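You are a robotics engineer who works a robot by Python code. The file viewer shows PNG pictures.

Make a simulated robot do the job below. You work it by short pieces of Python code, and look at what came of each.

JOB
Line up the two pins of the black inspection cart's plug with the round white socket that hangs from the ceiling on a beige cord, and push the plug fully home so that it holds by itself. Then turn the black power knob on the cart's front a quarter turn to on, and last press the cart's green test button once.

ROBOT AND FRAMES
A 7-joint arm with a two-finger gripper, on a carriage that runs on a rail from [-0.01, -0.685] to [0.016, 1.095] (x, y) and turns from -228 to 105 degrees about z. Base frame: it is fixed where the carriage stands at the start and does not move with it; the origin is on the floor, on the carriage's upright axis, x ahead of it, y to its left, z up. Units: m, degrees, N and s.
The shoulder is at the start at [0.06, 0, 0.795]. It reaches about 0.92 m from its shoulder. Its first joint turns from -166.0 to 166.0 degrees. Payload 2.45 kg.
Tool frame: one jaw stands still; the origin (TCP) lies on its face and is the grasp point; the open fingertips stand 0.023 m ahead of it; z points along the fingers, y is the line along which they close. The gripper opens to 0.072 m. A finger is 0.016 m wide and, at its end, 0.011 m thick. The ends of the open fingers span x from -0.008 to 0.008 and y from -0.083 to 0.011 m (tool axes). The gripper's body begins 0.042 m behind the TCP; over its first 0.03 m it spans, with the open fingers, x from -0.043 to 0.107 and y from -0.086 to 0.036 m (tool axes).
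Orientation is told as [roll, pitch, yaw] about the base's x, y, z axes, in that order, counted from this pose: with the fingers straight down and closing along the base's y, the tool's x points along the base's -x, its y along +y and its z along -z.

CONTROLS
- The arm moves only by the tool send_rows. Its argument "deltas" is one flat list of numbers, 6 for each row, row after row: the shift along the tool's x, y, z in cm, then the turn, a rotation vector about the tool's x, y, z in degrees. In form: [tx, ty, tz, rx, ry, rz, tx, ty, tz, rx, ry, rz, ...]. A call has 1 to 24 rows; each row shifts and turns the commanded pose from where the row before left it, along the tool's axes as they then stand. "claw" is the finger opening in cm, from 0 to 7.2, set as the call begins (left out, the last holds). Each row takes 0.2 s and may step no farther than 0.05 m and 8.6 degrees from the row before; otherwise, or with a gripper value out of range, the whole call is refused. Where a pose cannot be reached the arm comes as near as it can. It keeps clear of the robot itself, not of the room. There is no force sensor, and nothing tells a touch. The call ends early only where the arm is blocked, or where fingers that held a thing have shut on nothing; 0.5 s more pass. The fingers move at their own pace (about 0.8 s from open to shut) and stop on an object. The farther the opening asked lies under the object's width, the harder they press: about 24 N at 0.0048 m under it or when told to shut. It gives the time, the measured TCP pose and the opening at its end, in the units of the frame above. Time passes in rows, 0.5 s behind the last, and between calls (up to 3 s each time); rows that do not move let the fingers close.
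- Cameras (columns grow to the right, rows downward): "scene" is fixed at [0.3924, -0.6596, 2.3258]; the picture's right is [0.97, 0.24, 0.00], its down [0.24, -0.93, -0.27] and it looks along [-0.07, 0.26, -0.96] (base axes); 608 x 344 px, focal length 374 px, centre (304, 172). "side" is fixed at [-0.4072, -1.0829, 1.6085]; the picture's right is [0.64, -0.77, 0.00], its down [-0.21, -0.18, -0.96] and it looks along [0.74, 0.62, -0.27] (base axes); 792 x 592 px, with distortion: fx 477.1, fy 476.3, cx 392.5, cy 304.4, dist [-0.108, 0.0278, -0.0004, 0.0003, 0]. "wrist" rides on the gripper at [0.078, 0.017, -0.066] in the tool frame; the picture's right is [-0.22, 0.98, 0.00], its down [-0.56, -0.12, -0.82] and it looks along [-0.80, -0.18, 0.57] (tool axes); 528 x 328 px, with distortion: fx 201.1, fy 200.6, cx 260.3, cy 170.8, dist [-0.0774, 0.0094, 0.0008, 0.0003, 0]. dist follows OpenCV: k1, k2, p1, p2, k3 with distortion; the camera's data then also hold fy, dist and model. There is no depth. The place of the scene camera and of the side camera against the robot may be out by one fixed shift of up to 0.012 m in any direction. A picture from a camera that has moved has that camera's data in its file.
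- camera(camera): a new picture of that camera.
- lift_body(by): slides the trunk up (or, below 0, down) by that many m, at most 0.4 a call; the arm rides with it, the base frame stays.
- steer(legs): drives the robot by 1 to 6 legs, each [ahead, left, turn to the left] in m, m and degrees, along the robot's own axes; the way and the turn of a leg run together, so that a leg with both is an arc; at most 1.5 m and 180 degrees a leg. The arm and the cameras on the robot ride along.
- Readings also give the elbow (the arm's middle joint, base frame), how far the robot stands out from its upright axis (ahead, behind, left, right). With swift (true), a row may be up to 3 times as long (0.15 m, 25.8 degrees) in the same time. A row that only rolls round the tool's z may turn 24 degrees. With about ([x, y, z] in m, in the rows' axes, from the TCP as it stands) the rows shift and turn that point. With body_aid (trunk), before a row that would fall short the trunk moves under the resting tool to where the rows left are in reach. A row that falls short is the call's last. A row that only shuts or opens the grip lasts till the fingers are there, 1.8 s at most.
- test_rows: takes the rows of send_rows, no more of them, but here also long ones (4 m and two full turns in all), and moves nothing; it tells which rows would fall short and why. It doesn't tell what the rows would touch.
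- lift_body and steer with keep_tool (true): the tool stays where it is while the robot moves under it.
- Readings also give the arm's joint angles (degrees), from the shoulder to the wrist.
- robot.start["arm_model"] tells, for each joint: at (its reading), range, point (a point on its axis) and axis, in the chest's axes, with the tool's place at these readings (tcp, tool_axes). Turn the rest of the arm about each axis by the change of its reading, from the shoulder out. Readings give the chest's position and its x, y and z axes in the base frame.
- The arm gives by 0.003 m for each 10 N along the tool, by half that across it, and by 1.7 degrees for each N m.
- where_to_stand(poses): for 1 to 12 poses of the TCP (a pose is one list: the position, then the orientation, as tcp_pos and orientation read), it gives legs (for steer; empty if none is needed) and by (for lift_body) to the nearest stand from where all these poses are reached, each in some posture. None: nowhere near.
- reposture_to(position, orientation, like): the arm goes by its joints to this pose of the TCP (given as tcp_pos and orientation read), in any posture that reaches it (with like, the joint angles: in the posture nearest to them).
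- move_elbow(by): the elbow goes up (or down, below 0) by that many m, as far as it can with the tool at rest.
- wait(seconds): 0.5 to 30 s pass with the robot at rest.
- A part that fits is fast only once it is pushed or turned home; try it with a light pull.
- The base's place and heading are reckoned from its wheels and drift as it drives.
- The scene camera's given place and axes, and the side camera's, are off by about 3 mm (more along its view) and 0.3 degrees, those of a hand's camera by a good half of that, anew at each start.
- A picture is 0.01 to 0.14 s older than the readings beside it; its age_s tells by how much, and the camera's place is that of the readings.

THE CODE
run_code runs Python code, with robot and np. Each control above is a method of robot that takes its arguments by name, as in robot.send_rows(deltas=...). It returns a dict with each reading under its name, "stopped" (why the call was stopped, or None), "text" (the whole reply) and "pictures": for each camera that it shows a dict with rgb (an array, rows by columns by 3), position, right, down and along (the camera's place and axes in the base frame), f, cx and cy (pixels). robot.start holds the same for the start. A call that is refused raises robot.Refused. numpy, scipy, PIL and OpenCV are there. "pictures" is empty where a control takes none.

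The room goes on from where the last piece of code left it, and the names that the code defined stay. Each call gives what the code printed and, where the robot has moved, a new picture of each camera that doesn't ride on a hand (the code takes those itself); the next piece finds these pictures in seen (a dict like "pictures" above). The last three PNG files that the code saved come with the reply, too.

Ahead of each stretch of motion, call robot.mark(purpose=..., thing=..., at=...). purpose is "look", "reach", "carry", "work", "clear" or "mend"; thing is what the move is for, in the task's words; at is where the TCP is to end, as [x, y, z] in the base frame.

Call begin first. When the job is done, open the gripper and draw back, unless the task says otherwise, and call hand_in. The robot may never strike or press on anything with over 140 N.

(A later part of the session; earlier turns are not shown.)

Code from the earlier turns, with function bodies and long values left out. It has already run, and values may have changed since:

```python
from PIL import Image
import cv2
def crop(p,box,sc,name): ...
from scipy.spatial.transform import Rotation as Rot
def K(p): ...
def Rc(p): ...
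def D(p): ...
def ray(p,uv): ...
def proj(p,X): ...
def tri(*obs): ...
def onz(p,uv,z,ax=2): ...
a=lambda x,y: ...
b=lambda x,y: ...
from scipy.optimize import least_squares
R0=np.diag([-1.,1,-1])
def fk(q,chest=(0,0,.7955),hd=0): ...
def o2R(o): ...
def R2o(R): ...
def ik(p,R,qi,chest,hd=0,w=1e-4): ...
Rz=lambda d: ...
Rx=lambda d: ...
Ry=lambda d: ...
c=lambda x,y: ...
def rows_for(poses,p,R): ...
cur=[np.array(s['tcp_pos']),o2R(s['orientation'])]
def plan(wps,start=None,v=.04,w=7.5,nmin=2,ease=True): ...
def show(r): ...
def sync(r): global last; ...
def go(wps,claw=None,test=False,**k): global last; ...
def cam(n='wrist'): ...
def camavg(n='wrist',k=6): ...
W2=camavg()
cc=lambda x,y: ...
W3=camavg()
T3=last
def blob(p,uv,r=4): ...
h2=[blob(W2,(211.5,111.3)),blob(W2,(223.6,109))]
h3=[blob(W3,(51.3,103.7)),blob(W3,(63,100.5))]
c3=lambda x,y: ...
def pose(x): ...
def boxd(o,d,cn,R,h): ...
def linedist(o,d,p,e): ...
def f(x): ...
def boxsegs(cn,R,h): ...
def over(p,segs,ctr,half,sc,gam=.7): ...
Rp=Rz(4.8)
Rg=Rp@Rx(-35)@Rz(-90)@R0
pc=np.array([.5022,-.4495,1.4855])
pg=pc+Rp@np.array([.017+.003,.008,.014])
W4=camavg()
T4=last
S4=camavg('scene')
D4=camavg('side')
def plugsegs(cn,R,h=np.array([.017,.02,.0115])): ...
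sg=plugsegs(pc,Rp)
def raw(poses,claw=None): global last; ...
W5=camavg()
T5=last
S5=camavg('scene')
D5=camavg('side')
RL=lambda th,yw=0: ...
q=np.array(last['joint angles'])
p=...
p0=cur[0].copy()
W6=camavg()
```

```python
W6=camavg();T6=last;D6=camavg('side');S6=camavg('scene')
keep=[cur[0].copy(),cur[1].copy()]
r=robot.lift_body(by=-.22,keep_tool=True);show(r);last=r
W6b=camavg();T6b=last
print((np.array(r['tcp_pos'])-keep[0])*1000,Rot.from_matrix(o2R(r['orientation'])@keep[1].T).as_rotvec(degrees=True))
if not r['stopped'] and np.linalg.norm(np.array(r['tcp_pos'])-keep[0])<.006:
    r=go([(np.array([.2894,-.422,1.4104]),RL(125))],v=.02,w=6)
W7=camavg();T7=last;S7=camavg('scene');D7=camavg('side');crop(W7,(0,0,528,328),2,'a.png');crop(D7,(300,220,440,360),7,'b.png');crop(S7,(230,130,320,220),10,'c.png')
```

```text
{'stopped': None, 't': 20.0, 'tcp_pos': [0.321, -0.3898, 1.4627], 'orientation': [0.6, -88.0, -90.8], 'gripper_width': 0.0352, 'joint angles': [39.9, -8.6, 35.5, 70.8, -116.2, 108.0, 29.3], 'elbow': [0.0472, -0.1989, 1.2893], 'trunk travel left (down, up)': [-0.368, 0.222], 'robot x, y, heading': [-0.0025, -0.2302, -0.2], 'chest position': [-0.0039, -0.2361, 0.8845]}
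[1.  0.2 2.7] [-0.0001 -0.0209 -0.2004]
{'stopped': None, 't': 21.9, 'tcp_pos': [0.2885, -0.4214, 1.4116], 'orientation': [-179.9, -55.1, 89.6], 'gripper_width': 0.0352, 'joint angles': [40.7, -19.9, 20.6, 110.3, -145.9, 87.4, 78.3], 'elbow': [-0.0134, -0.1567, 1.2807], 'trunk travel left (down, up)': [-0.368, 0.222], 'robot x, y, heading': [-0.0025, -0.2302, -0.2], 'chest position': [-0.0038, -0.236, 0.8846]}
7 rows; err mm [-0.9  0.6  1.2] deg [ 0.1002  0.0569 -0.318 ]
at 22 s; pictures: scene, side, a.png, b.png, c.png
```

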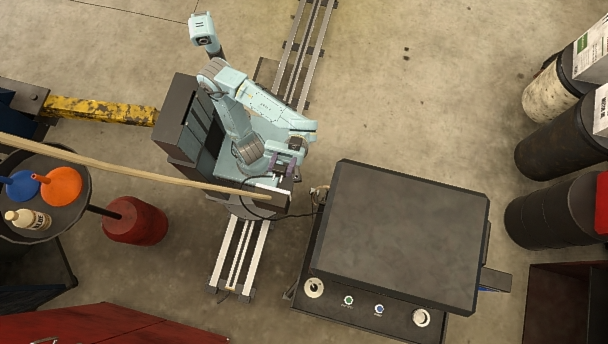

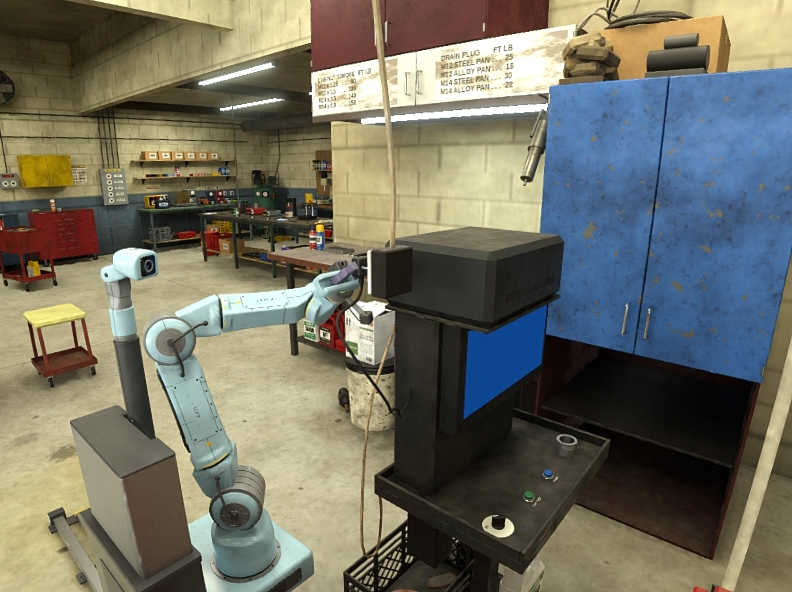

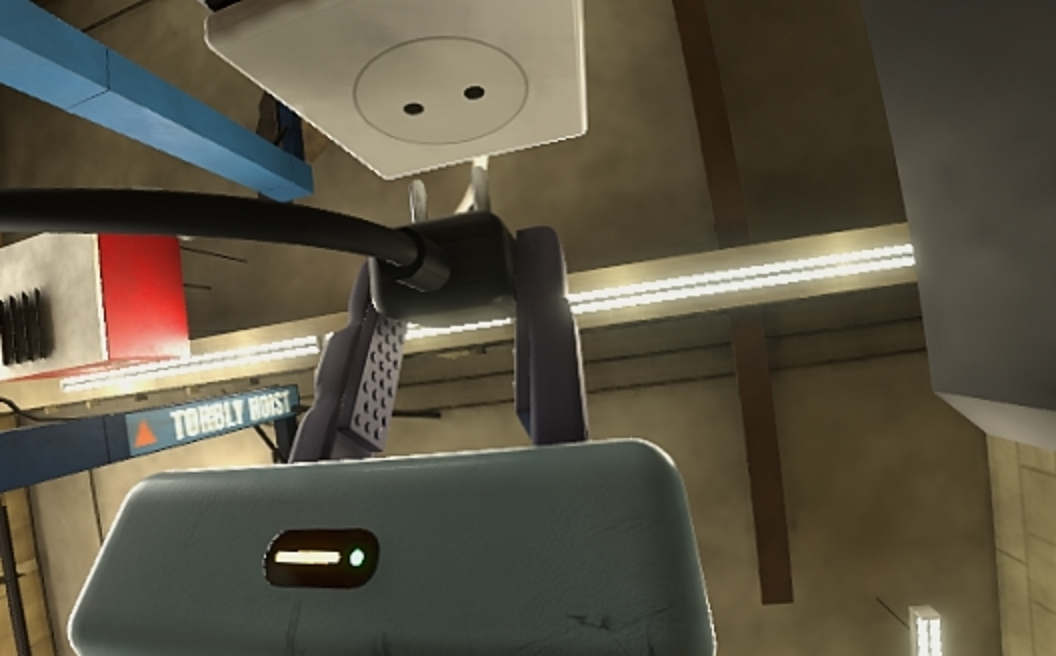

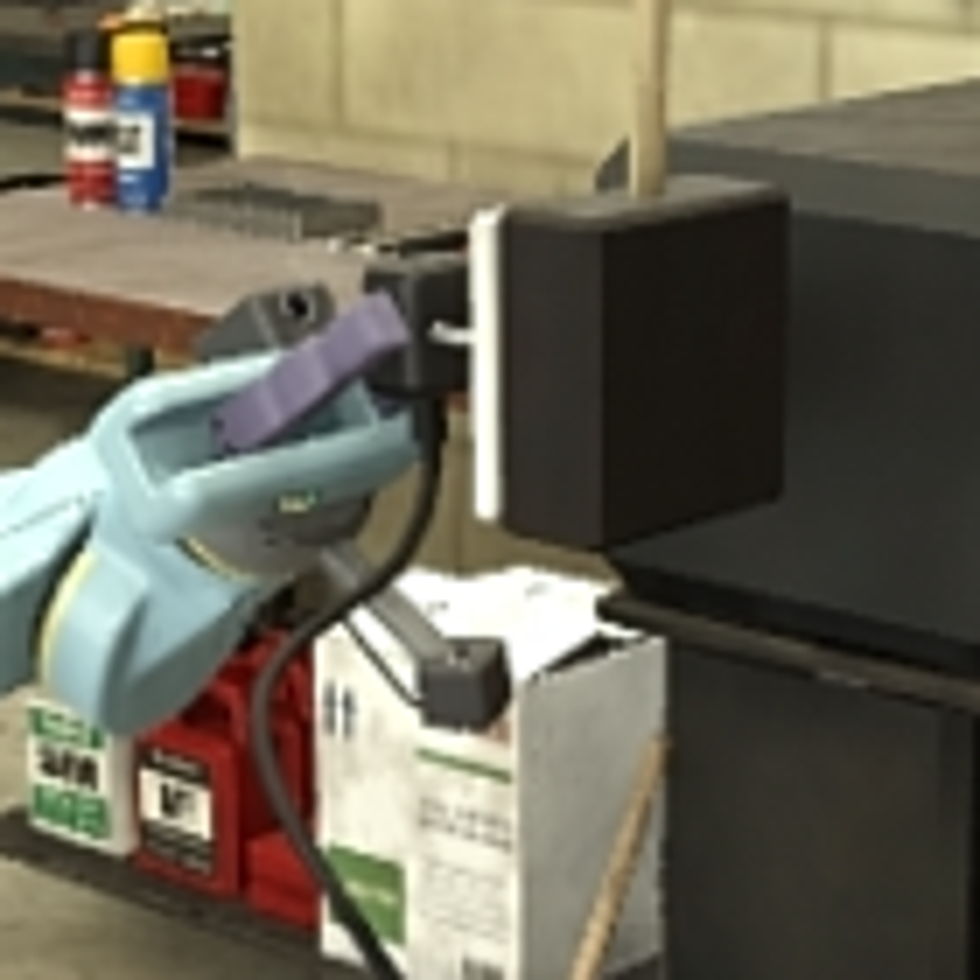

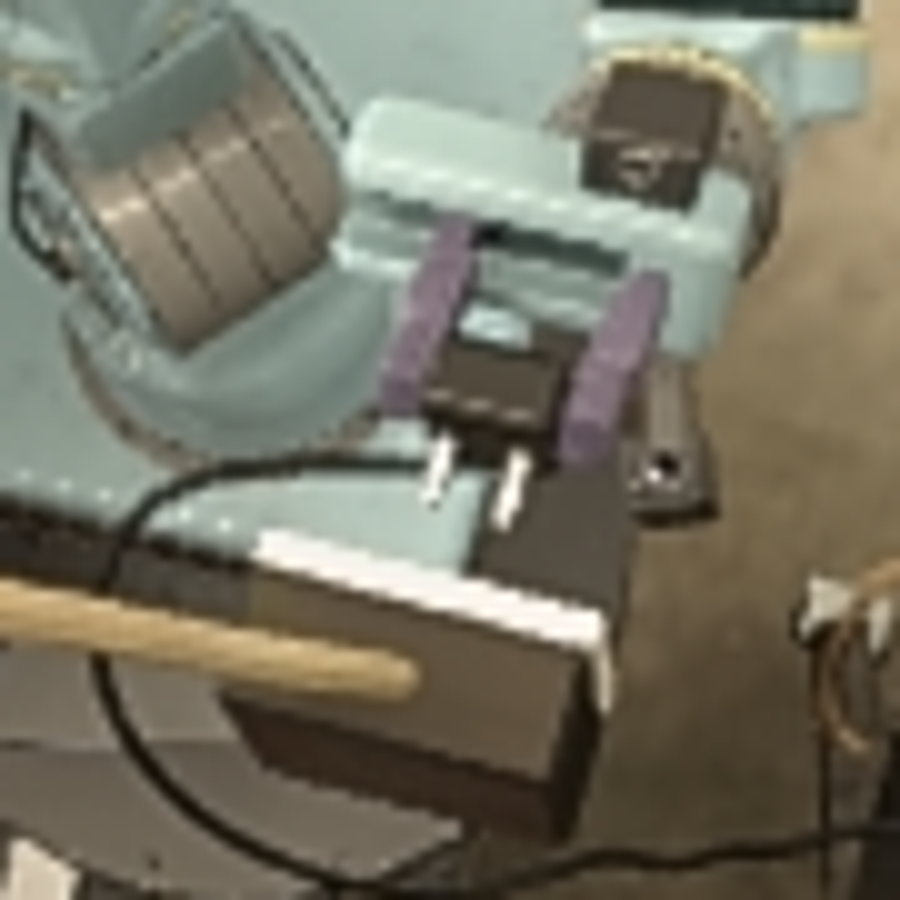

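```python
from scipy.ndimage import map_coordinates
def gray(p): return p['rgb'].astype(float).mean(2)
def samp(g,uv): uv=np.array(uv);return map_coordinates(g,[uv[...,1],uv[...,0]],order=3,mode='nearest')
def hole(p,uv,r):
    g=gray(p)
    for _ in range(3):
        t=np.arange(-r,r+.01,.125);U=np.stack(np.meshgrid(uv[0]+t,uv[1]+t),-1);w=samp(g,U)
        bg=np.median(np.r_[w[0],w[-1],w[:,0],w[:,-1]]);m=w<(bg+np.percentile(w,2))/2;uv=U[m].mean(0)
    return uv
views=[W2,W3,W6,W6b,W7]
hs=[[hole(W2,h,4) for h in h2],[hole(W3,h,4) for h in h3]]+[[hole(p,h,8) for h in[(171.3,31.3),(194.7,24)]] for p in(W6,W6b)]+[[hole(W7,h,8) for h in[(206.3,54),(236.7,46)]]]
print(np.array(hs).reshape(-1,4))
rings=[]
for p,h in zip(views,hs):
    A,B=[onz(p,x,-.4873,1) for x in h];C=(A+B)/2;sc=np.linalg.norm(B-A)/.019;g=gray(p);pts=[]
    for an in np.radians(np.arange(0,360,8)):
        rr=np.linspace(.022,.028,121)*sc;U=proj(p,C+np.outer(rr,[np.cos(an),0,np.sin(an)]))
        if U[:,1].min()<1: continue
        w=samp(g,U);i=w.argmin()
        if 5<i<115: pts.append(U[i])
    rings.append(np.array(pts));print(C,sc,len(pts))
def camp(p,dx):
    q=dict(p);R=Rot.from_rotvec(np.radians(dx[3:])).as_matrix()@Rc(p);q['position']=p['position']+dx[:3]/1000;q['right'],q['down'],q['along']=R.T;return q
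def rays(p,U):
    n=cv2.undistortPointsIter(np.array(U,float)[:,None],K(p),D(p),None,None,(3,50,1e-9))[:,0];d=np.c_[n,np.ones(len(n))]@Rc(p).T;return d/np.linalg.norm(d,axis=1)[:,None]
def fb(x):
    C=x[:3]/1000;R=Rot.from_rotvec(np.radians(x[3:6])).as_matrix();rad=x[6]/1000;hp=x[7]/1000;res=[(x[7]-9.5)/.2]
    for i,p in enumerate(views):
        dx=x[8+6*i:14+6*i];q=camp(p,dx);res+=list(dx[:3]/1.)+list(dx[3:]/.25)
        res+=list(((proj(q,[C-R[:,0]*hp,C+R[:,0]*hp])-hs[i])/.1).ravel())
        d=rays(q,rings[i]);X=q['position']+d*(((C-q['position'])@R[:,1])/(d@R[:,1]))[:,None]-C
        X=C+X/np.linalg.norm(X,axis=1)[:,None]*rad;res+=list(((proj(q,X)-rings[i])/.2).ravel())
    return np.array(res)
rb=least_squares(fb,np.r_[271.4,-487.3,1419.4,0,0,0,25,9.5,np.zeros(30)],loss='soft_l1');xb=rb.x
print(xb[:8],np.sqrt(np.diag(np.linalg.inv(rb.jac.T@rb.jac)))[:8]);print(xb[8:].reshape(-1,6),rb.fun.std())
Image.fromarray(np.vstack([np.hstack([over(W5,[],(224,104),32,10),over(W6,[],(224,104),32,10)]),np.hstack([over(W6b,[],(224,104),32,10),over(W7,[],(224,104),32,10)])])).save('a.png')
```

```text
[[211.4745 111.3027 223.5618 108.9092]
 [ 51.2784 103.5656  63.3536 100.4494]
 [171.0371  31.3839 194.5727  23.9692]
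 [172.1984  30.5412 195.5873  23.1831]
 [206.3228  53.9949 236.6295  45.895 ]]
[ 0.2714 -0.4873  1.4189] 1.0053821410194161 45
[ 0.2714 -0.4873  1.4199] 1.0217054411725448 42
[ 0.2722 -0.4873  1.4193] 1.0003259154987951 31
[ 0.2719 -0.4873  1.4198] 1.0089051926643653 31
[ 0.2721 -0.4873  1.4191] 1.0112364732032944 45
[ 272.6277 -485.9773 1418.6953    0.4103    0.0011   -0.9897   24.4384
    9.3891] [0.7753 0.9207 0.7171 0.1852 0.2145 0.1762 0.1159 0.0545]
[[ 1.0411  1.7304  0.2502  0.0287 -0.0727  0.0586]
 [-0.1265 -0.2628 -0.4759  0.1707 -0.1292 -0.0532]
 [-0.0799  0.1554 -0.2914  0.0311  0.0087 -0.0118]
 [-0.3867 -0.7621 -0.3327  0.1029 -0.0419  0.0665]
 [-0.1571 -0.1611  1.2569 -0.1507  0.0122  0.0535]] 0.36773169369042313
at 22 s; pictures: a.png
```

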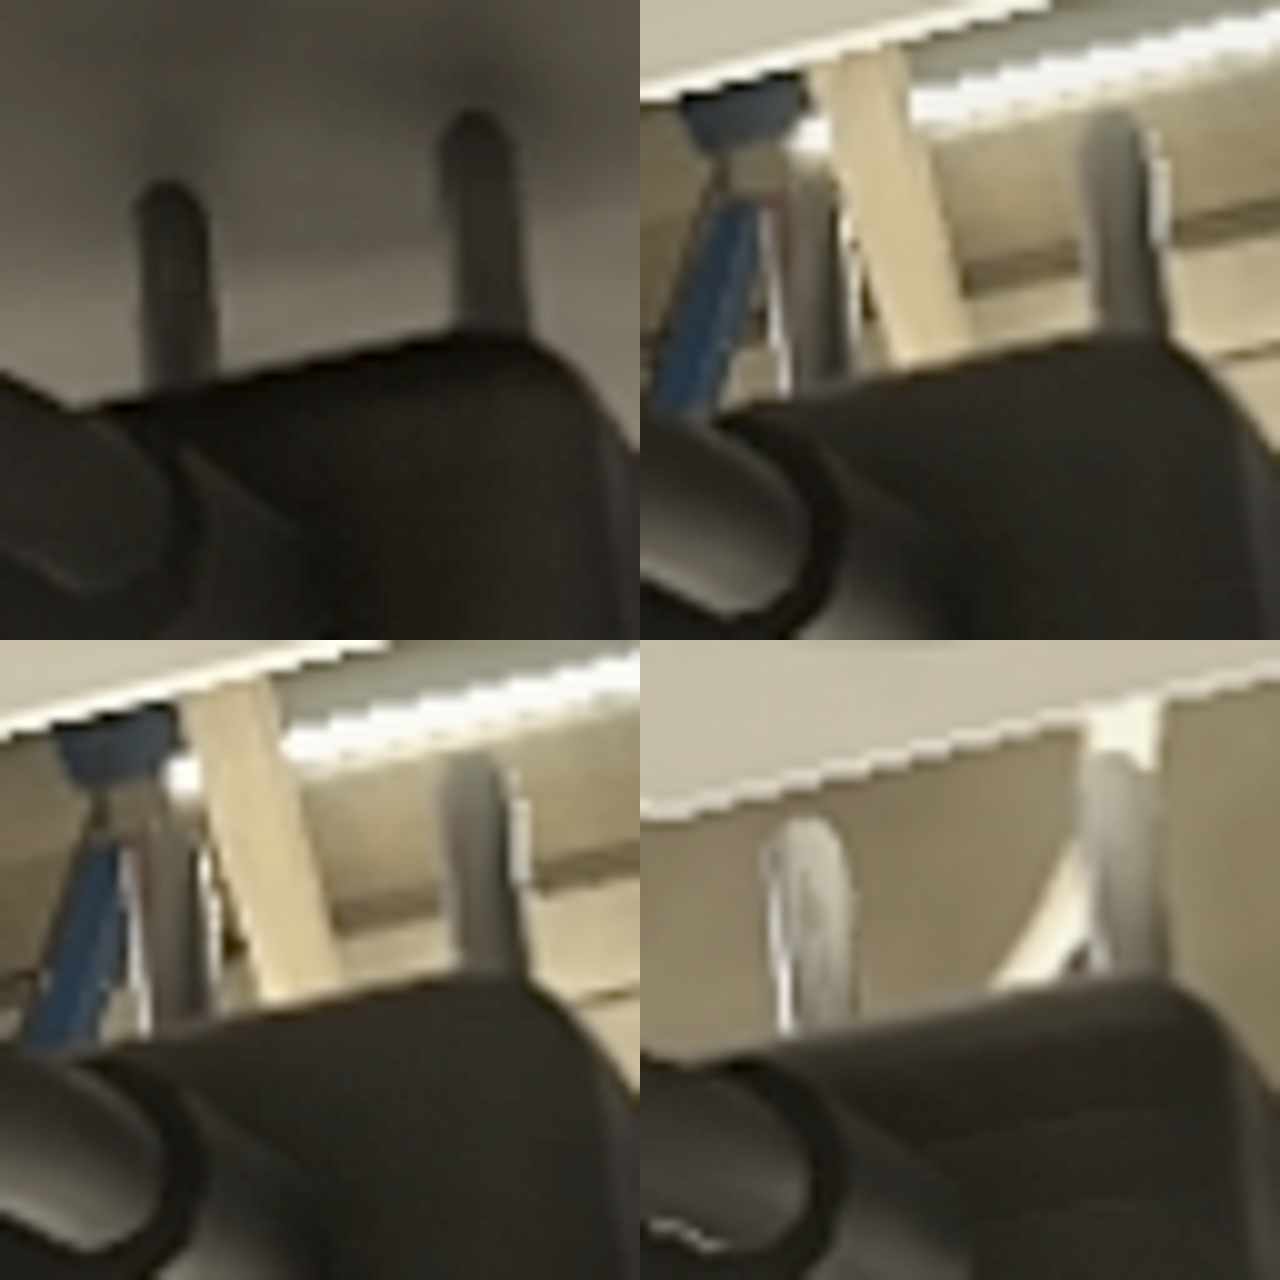

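```python
c5=lambda x,y:np.array([192+x/10-.5,72+y/10-.5])
g=gray(W5)
def pinmid(g,u,v):
    t=np.arange(-6,6.01,.05);w=samp(g,np.c_[u+t,np.full(len(t),v)]);d=np.gradient(w)
    l=t[t<-1.5][d[t<-1.5].argmin()];r=t[t>1.5][d[t>1.5].argmax()];return u+(l+r)/2,r-l
for v in range(93,109,2): print(v,np.round(pinmid(g,209,v),2),v-7,np.round(pinmid(g,240,v-7),2))
def pins(p,Rt,hp):
    def f(x): return (proj(p,[x/1000-Rt[:,1]*hp,x/1000+Rt[:,1]*hp])-[c5(171,215),c5(479,146)]).ravel()
    r=least_squares(f,(p['position']+.12*p['along'])*1000);print('res',r.fun);return r.x/1000
q7=camp(W7,xb[32:38]);Rt=Rot.from_rotvec(np.radians(xb[35:38])).as_matrix()@o2R(T7['orientation'])
Pn=pins(q7,Rt,xb[7]/1000);print(Pn,(xb[:3]-Pn*1000))
Pn_t=Rt.T@(Pn-q7['position'])+Rt.T@(W7['position']-T7['tcp_pos']);print(Pn_t)
for p,T in((W3,T3),(W4,T4),(W5,T5),(W6,T6),(W7,T7)): print(o2R(T['orientation']).T@(p['position']-T['tcp_pos']))
```

```text
93 [208.58   7.65] 86 [239.25   8.  ]
95 [208.92   7.15] 88 [239.15   7.8 ]
97 [208.97   7.05] 90 [239.32   8.05]
99 [209.1   7.1] 92 [239.42   8.35]
101 [209.3   7.5] 94 [240.58   6.45]
103 [209.42   8.05] 96 [240.5   6.9]
105 [209.47   7.95] 98 [240.5   7.4]
107 [209.5   7.9] 100 [240.52   7.65]
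res [-0.0221 -0.0991  0.0204  0.0963]
[ 0.2713 -0.4623  1.4192] [  1.2926 -23.6938  -0.5169]
[ 0.0182 -0.0168  0.037 ]
[ 0.0785  0.0178 -0.0659]
[ 0.0769  0.019  -0.0648]
[ 0.0776  0.0181 -0.0656]
[ 0.0793  0.0171 -0.0655]
[ 0.0781  0.0178 -0.0661]
at 22 s; pictures: none, as the robot has not moved
```

```python
Cs=xb[:3]/1000;Rs=Rz(-.9)
D7=camavg('side',12);S7=camavg('scene',12)
sock=boxsegs(Cs+Rs@[0,-.004,0],Rs,np.array([.043,.004,.043]))+boxsegs(Cs+Rs@[0,-.025,0],Rs,np.array([.041,.018,.043]))
pinsg=[(Pn+[k*.0095,-.0024,0],Pn+[k*.0095,.0166,0]) for k in(-1,1)]
Image.fromarray(np.hstack([over(D7,sock+pinsg,(382,272),34,12,1),over(D7,[],(382,272),34,12,1)])).save('a.png')
Image.fromarray(np.hstack([over(q7,sock+pinsg,(200,100),100,4,1),over(S7,sock+pinsg,(275,190),33,12,1)[:800].repeat(1,0).tolist()+[[[0,0,0]]*792]*8]).astype(np.uint8)).save('b.png')
g=gray(D7)
print(g[262:273,358:370].round())
print(proj(D7,[Pn+[-.0095,y,0] for y in(.0166,.012,.008,.004)]))
```

```text
[[ 76.  49.  36.  33.  34.  34.  33.  28.  44. 187. 252. 248.]
 [ 74.  49.  35.  32.  32.  33.  32.  26.  35. 155. 251. 248.]
 [ 70.  50.  35.  32.  30.  30.  30.  24.  33. 149. 251. 249.]
 [ 68.  48.  31.  22.  36.  25.  23.  17.  29. 148. 252. 249.]
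 [ 69.  46.  27.  41. 166. 109.  64.  37.  45. 149. 251. 249.]
 [ 92.  46.  29.  88. 154. 166. 175. 190. 186. 219. 251. 248.]
 [ 91.  49.  30.  54.  97. 135. 177. 206. 204. 234. 250. 248.]
 [ 69.  53.  34.  27.  27.  31.  46.  59.  63. 166. 250. 249.]
 [ 71.  54.  36.  30.  29.  28.  24.  19.  29. 147. 251. 249.]
 [ 73.  55.  36.  31.  31.  31.  31.  24.  35. 152. 252. 250.]
 [ 73.  57.  38.  31.  31.  31.  31.  25.  35. 154. 253. 251.]]
[[361.7351 268.9544]
 [363.4389 269.2546]
 [364.9292 269.5172]
 [366.4276 269.7813]]
at 22 s; pictures: a.png, b.png
```

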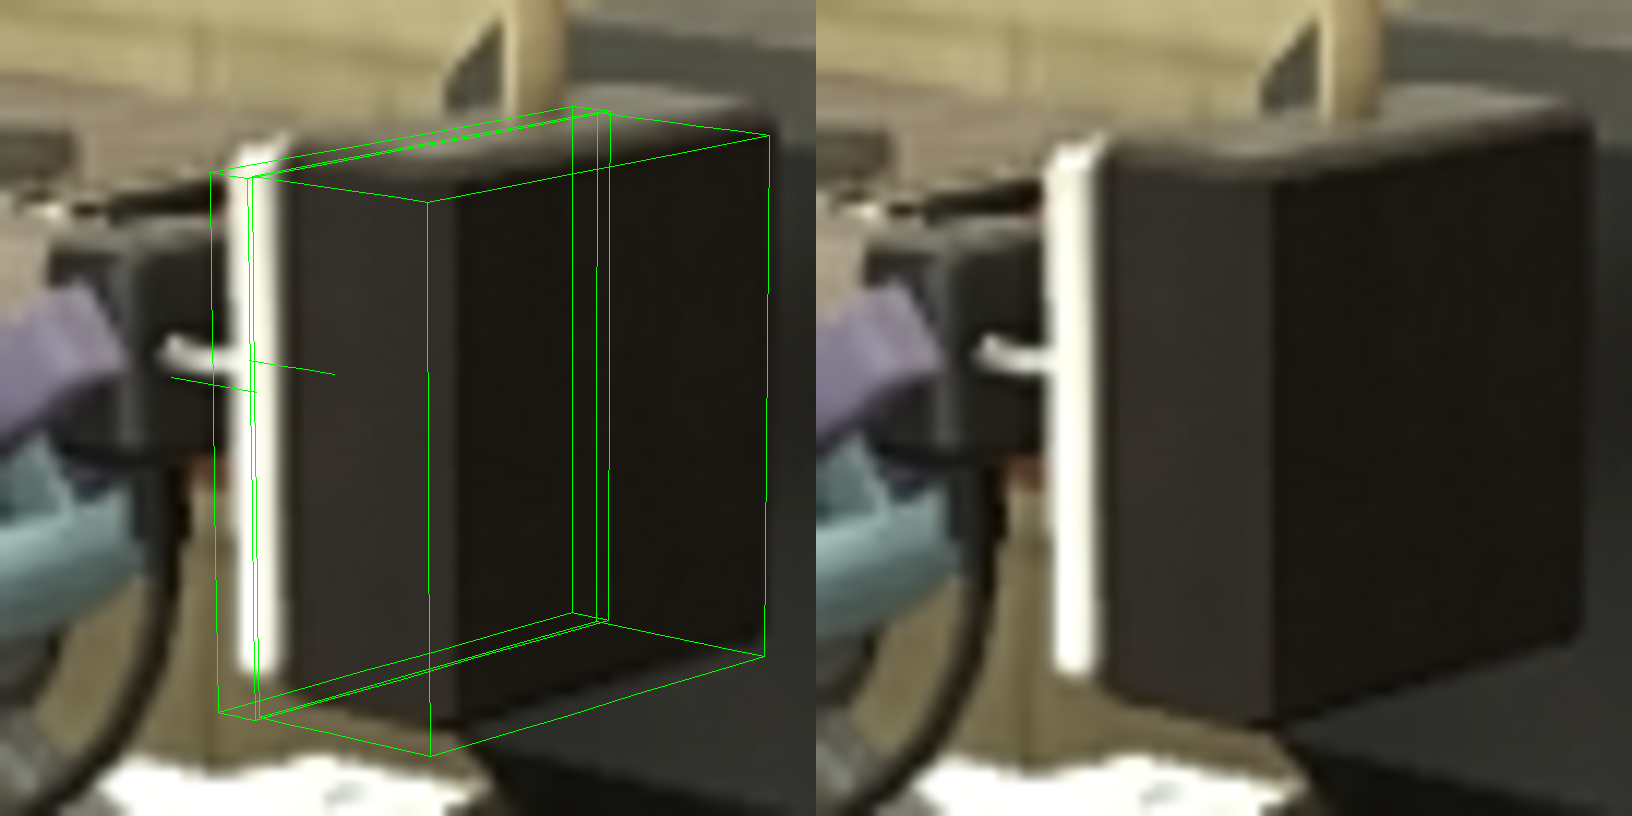

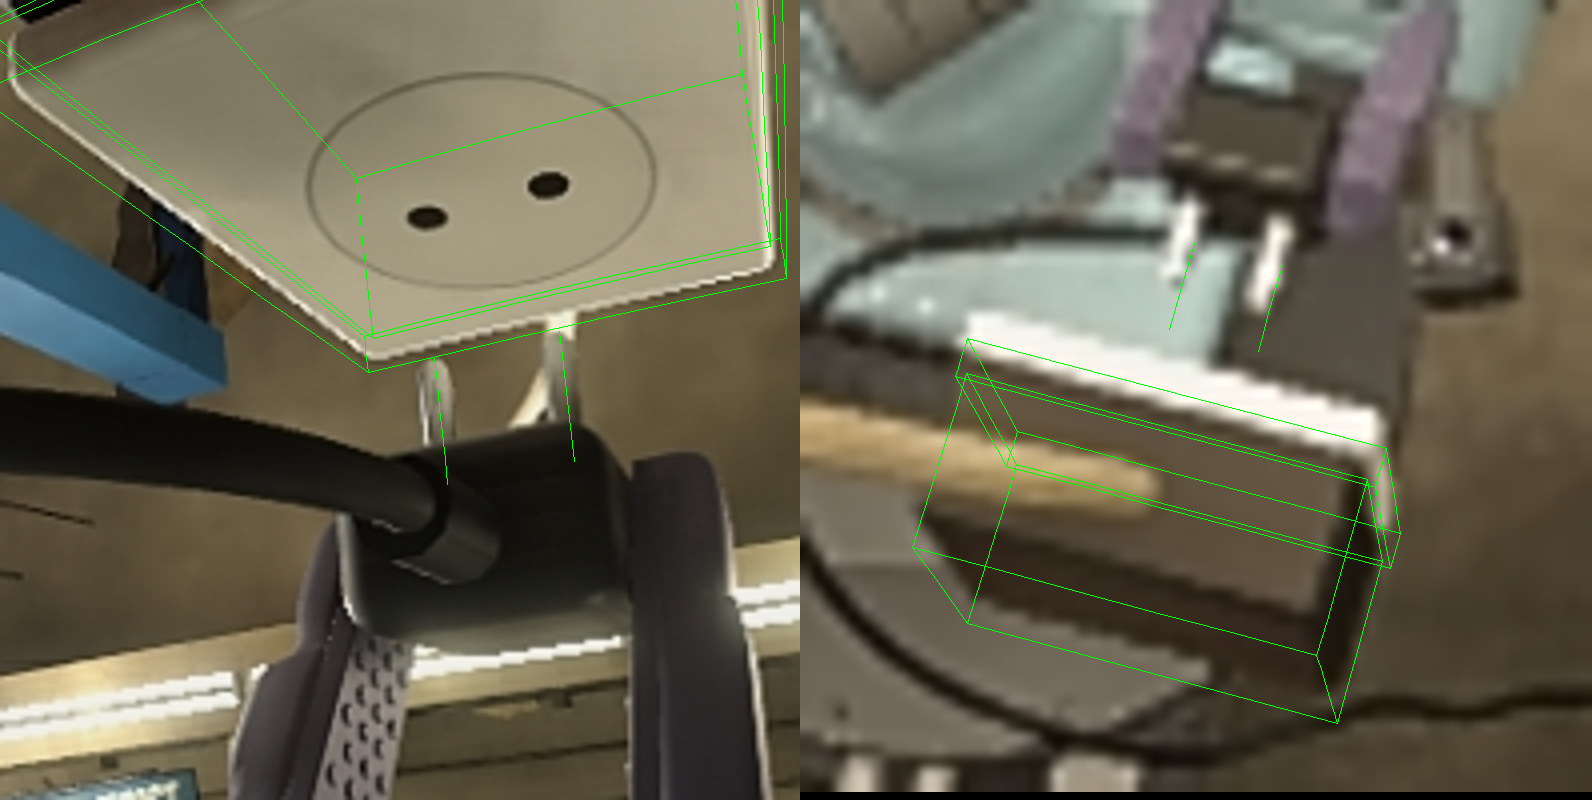

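```python
tipT=np.array([.0182,-.0175,.037])
tip0=cur[0]+cur[1]@tipT
Ri=RL(125.6,-.8);nrm=Rz(-.9)@np.array([0,-1.,0])
tipH=tip0+np.array([1.3,-23.7,-.7])/1000   # commanded place of the tips' ball centres when on the face
PI=lambda d,off=(0,0,0):(tipH+np.array(off)/1000+nrm*d/1000-Ri@tipT,Ri)
robot.mark(purpose='carry',thing="the cart's plug",at=PI(-5.5)[0].tolist())
r=go([PI(-5.5)],v=.006)
W8=camavg();T8=last;S8=camavg('scene');D8=camavg('side')
Image.fromarray(np.hstack([over(W8,[],(224,100),64,7,1),over(S8,[],(277,182),32,14,1)])).save('a.png')
print(W8['position']-W7['position'])
```

```text
{'stopped': None, 't': 23.3, 'tcp_pos': [0.2917, -0.4406, 1.4103], 'orientation': [-179.6, -54.2, 89.0], 'gripper_width': 0.0352, 'joint angles': [41.3, -18.4, 18.9, 110.3, -148.3, 86.9, 80.7], 'elbow': [-0.0049, -0.1668, 1.279], 'trunk travel left (down, up)': [-0.368, 0.222], 'robot x, y, heading': [-0.0025, -0.2302, -0.2], 'chest position': [-0.0038, -0.2361, 0.8846]}
4 rows; err mm [ 0.3473 -0.0827  1.0264] deg [-0.1963  0.2365  0.1248]
[ 0.0036 -0.02   -0.0017]
at 23 s; pictures: scene, side, a.png
```

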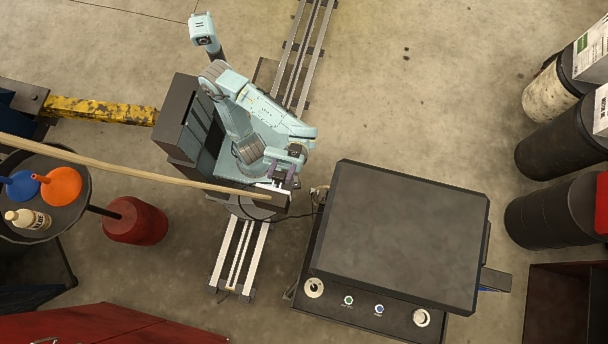

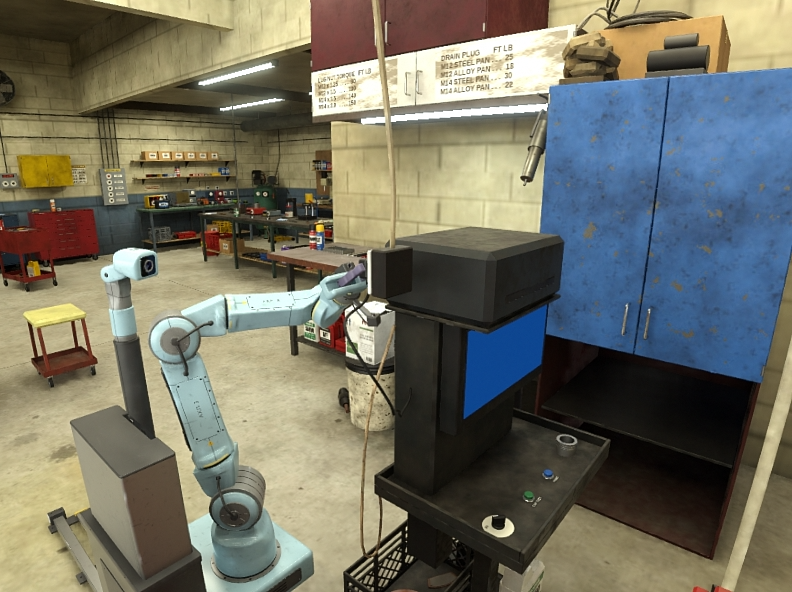

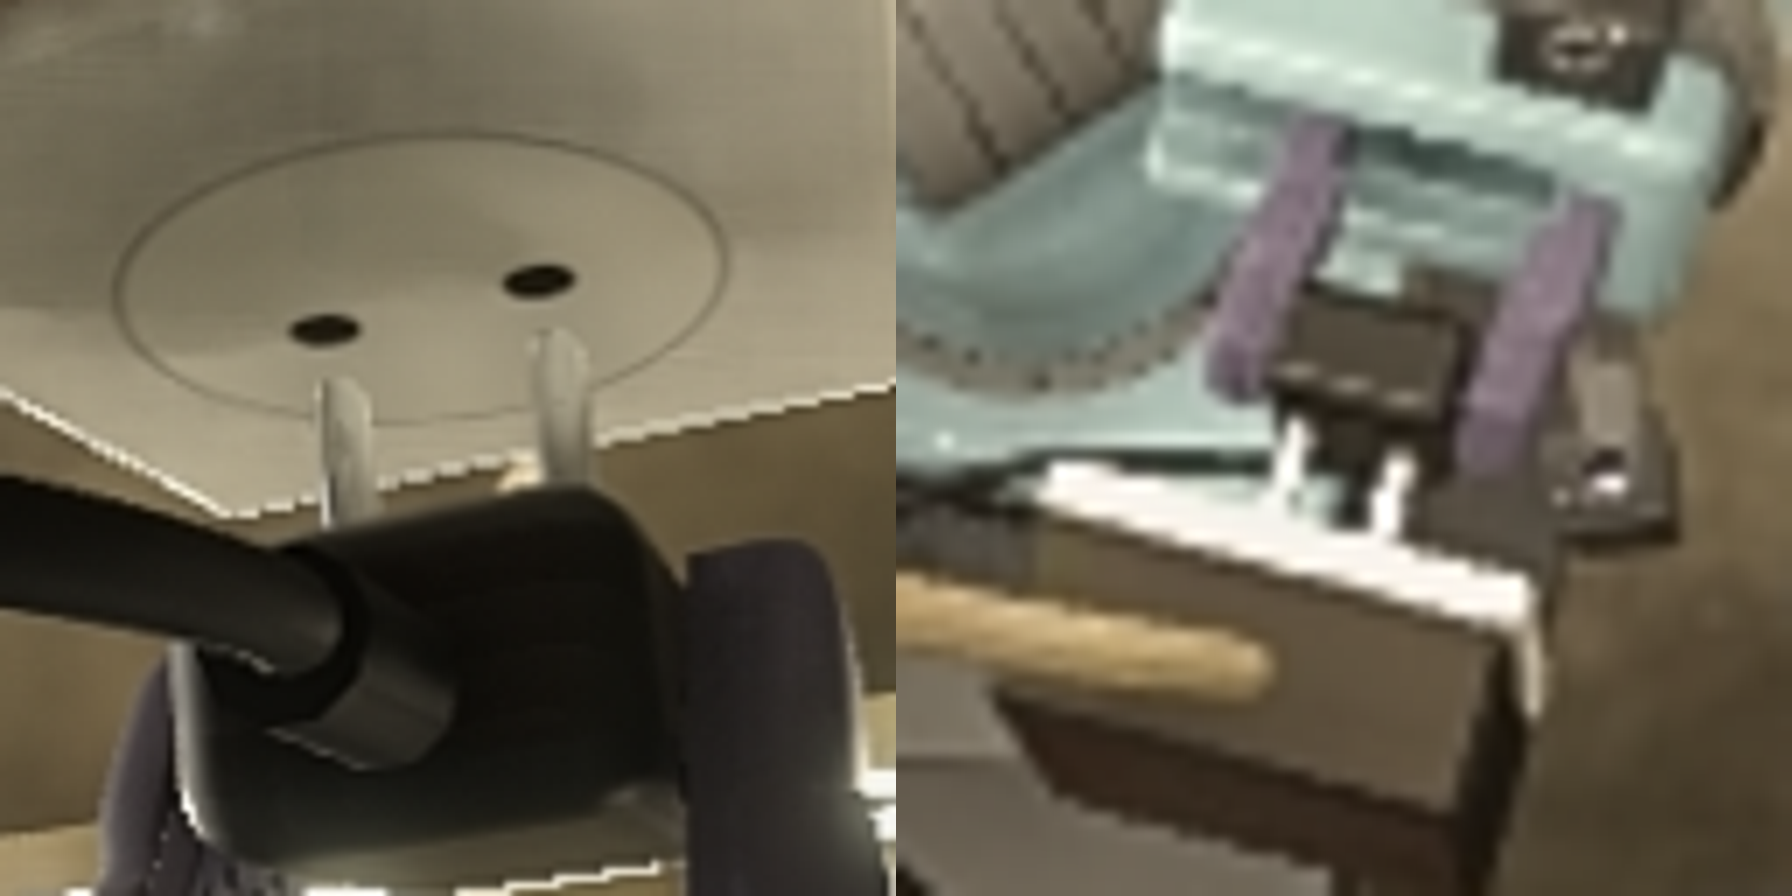

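```python
off=(-1.1,0,0)
robot.mark(purpose='work',thing="the plug into the socket",at=PI(19,off)[0].tolist())
r=raw([PI(d,off) for d in(-4.5,-3,-1.5,0,2,4)])
W9=camavg();T9=last;D9=camavg('side')
Image.fromarray(np.hstack([over(W9,[],(224,100),64,7,1),over(D9,[],(370,275),32,14,1)])).save('a.png')
print(W9['position']-W8['position'])
```

```text
{'stopped': None, 't': 24.8, 'tcp_pos': [0.2909, -0.4473, 1.4107], 'orientation': [-179.5, -54.2, 89.0], 'gripper_width': 0.0352, 'joint angles': [41.2, -18.1, 17.7, 110.1, -148.6, 85.9, 81.8], 'elbow': [-0.0046, -0.1664, 1.2821], 'trunk travel left (down, up)': [-0.368, 0.222], 'robot x, y, heading': [-0.0025, -0.2302, -0.2], 'chest position': [-0.0038, -0.2361, 0.8846]}
err mm [0.7966 2.7162 1.4264] deg [-0.1954  0.2949  0.206 ]
[-0.0013 -0.0076  0.0015]
at 25 s; pictures: scene, side, a.png
```

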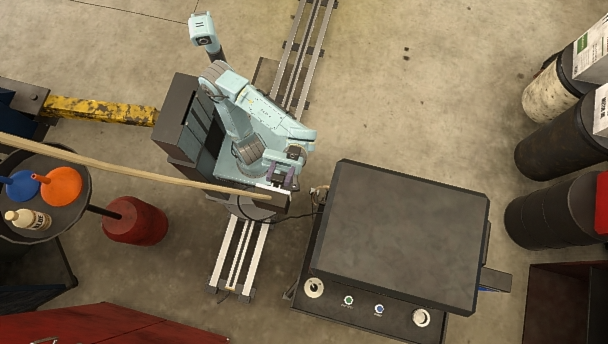

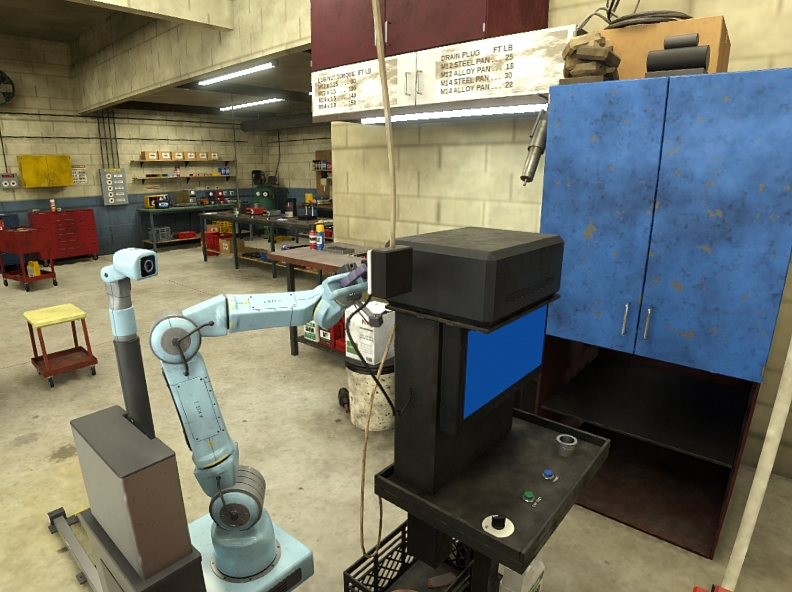

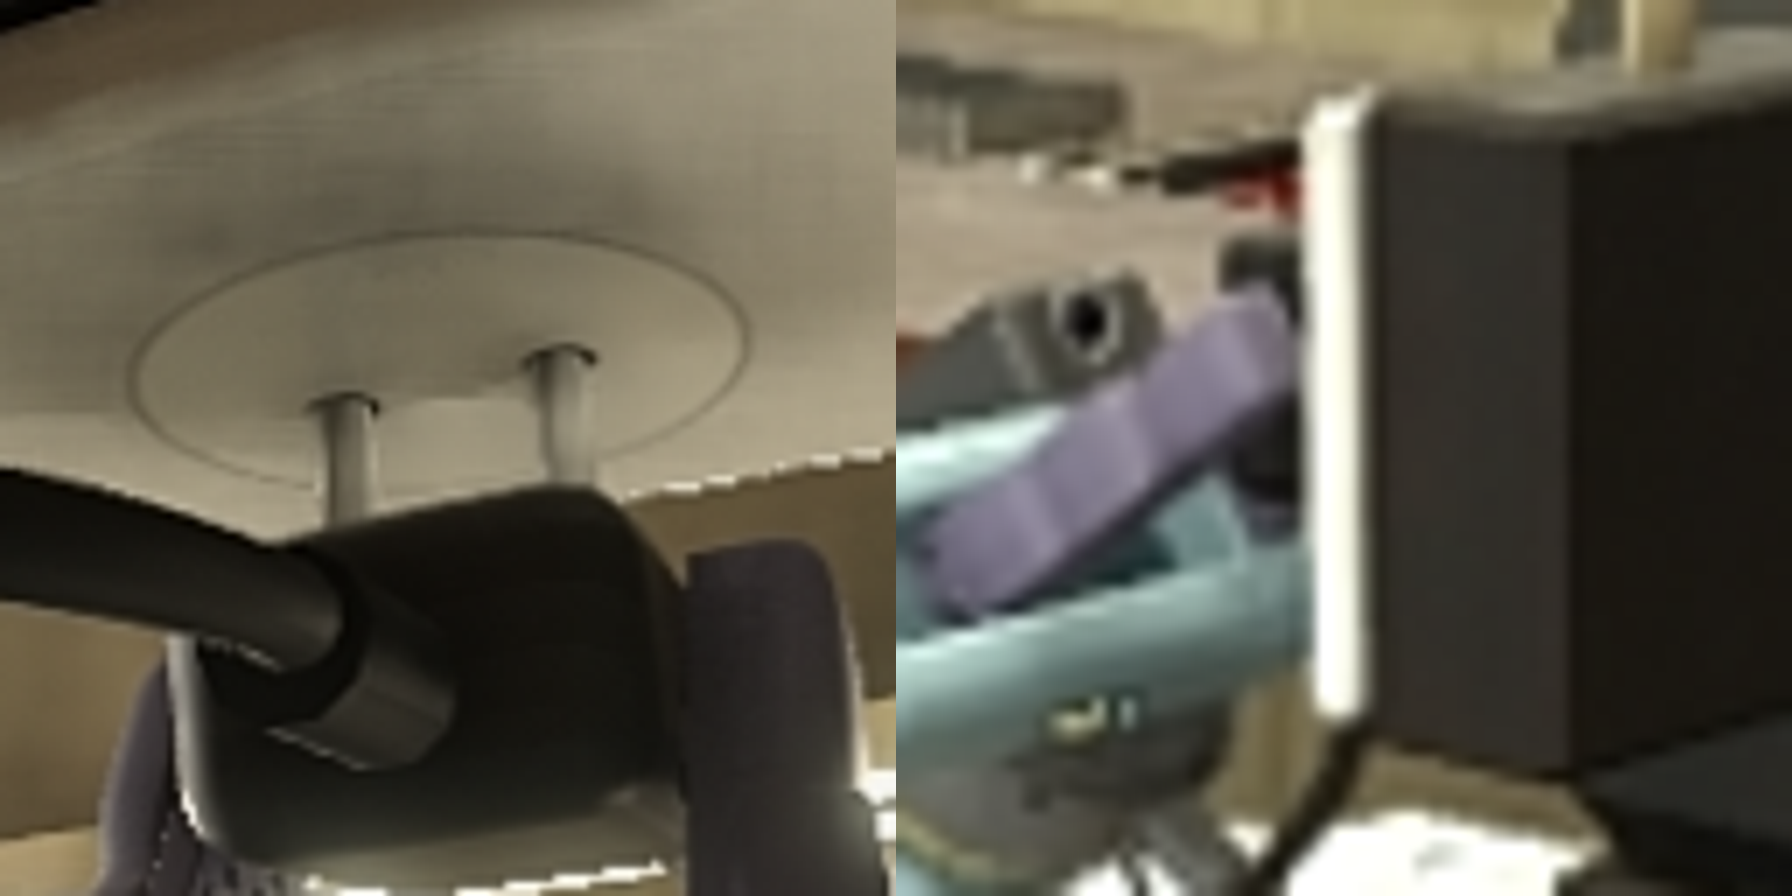

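```python
off=(-1.1,0,-.3)
r=raw([PI(d,off) for d in(6,8,10)])
W10=camavg();T10=last;D9=camavg('side')
Image.fromarray(np.hstack([over(W10,[],(224,100),64,7,1),over(D9,[],(370,275),32,14,1)])).save('a.png')
print(W10['position']-W8['position'])
```

```text
{'stopped': None, 't': 25.7, 'tcp_pos': [0.2907, -0.4498, 1.4102], 'orientation': [-180.0, -54.1, 89.1], 'gripper_width': 0.0352, 'joint angles': [41.4, -17.7, 17.4, 110.0, -149.1, 86.0, 82.3], 'elbow': [-0.0035, -0.1679, 1.2819], 'trunk travel left (down, up)': [-0.368, 0.222], 'robot x, y, heading': [-0.0025, -0.2301, -0.2], 'chest position': [-0.0035, -0.235, 0.8852]}
err mm [0.6908 6.2154 1.2264] deg [-0.3     0.0045 -0.1   ]
[-0.0018 -0.0104  0.0009]
at 26 s; pictures: scene, side, a.png
```

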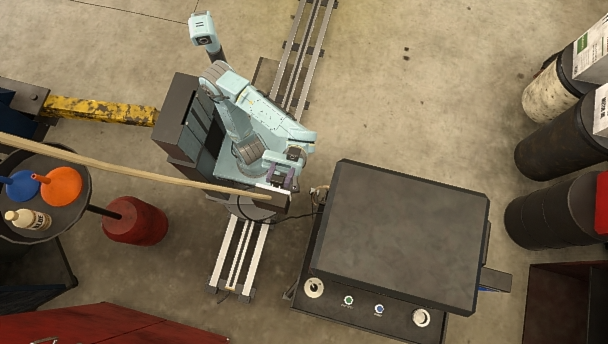

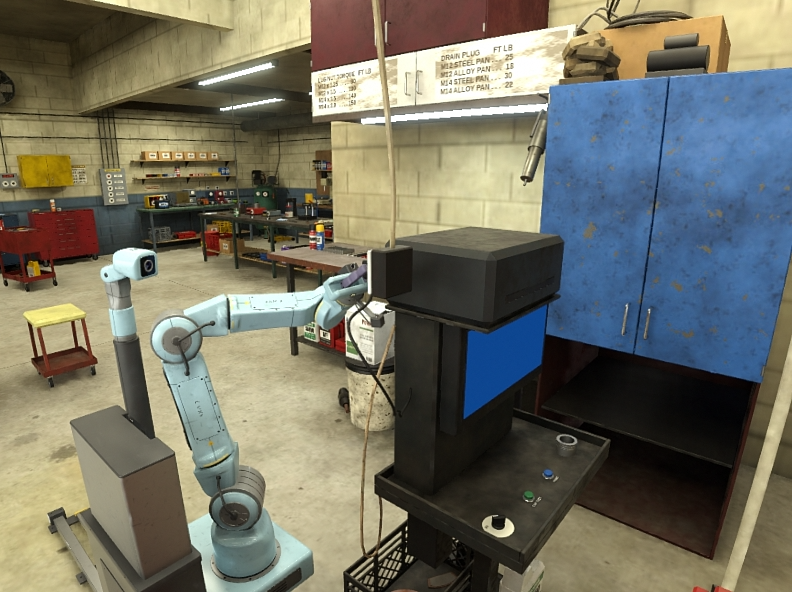

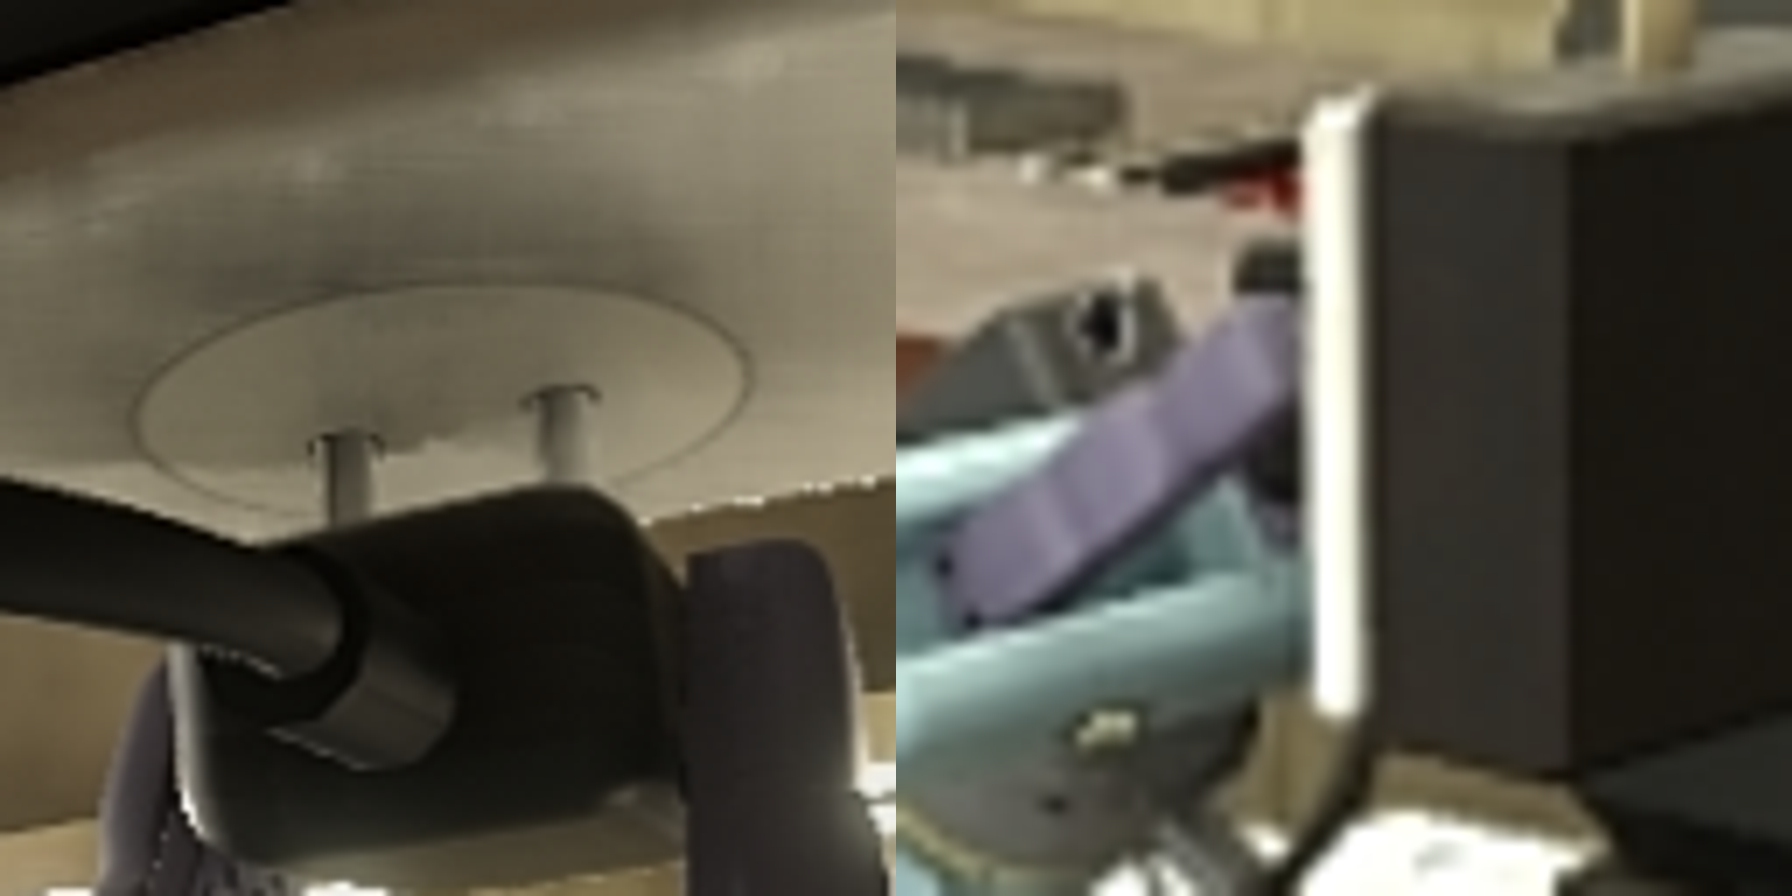

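```python
off=(-1.1,0,.4)
r=raw([PI(d,off) for d in(12.5,15,17.5,20)])
W11=camavg();T11=last;D9=camavg('side')
Image.fromarray(np.hstack([over(W11,[],(224,110),64,7,.8),over(camavg('scene'),[],(277,182),32,14,1)])).save('a.png')
print(W11['position']-W8['position'])
```

```text
{'stopped': None, 't': 26.8, 'tcp_pos': [0.2908, -0.4558, 1.4103], 'orientation': [179.8, -54.3, 89.1], 'gripper_width': 0.0352, 'joint angles': [41.3, -17.3, 16.5, 109.6, -149.0, 85.3, 83.0], 'elbow': [0.0007, -0.1673, 1.2828], 'trunk travel left (down, up)': [-0.368, 0.222], 'robot x, y, heading': [-0.0025, -0.2301, -0.2], 'chest position': [-0.0037, -0.2345, 0.8859]}
err mm [ 0.9479 10.2142  0.6264] deg [-0.1017 -0.1151 -0.2625]
[-0.0018 -0.0167  0.0014]
at 27 s; pictures: scene, side, a.png
```

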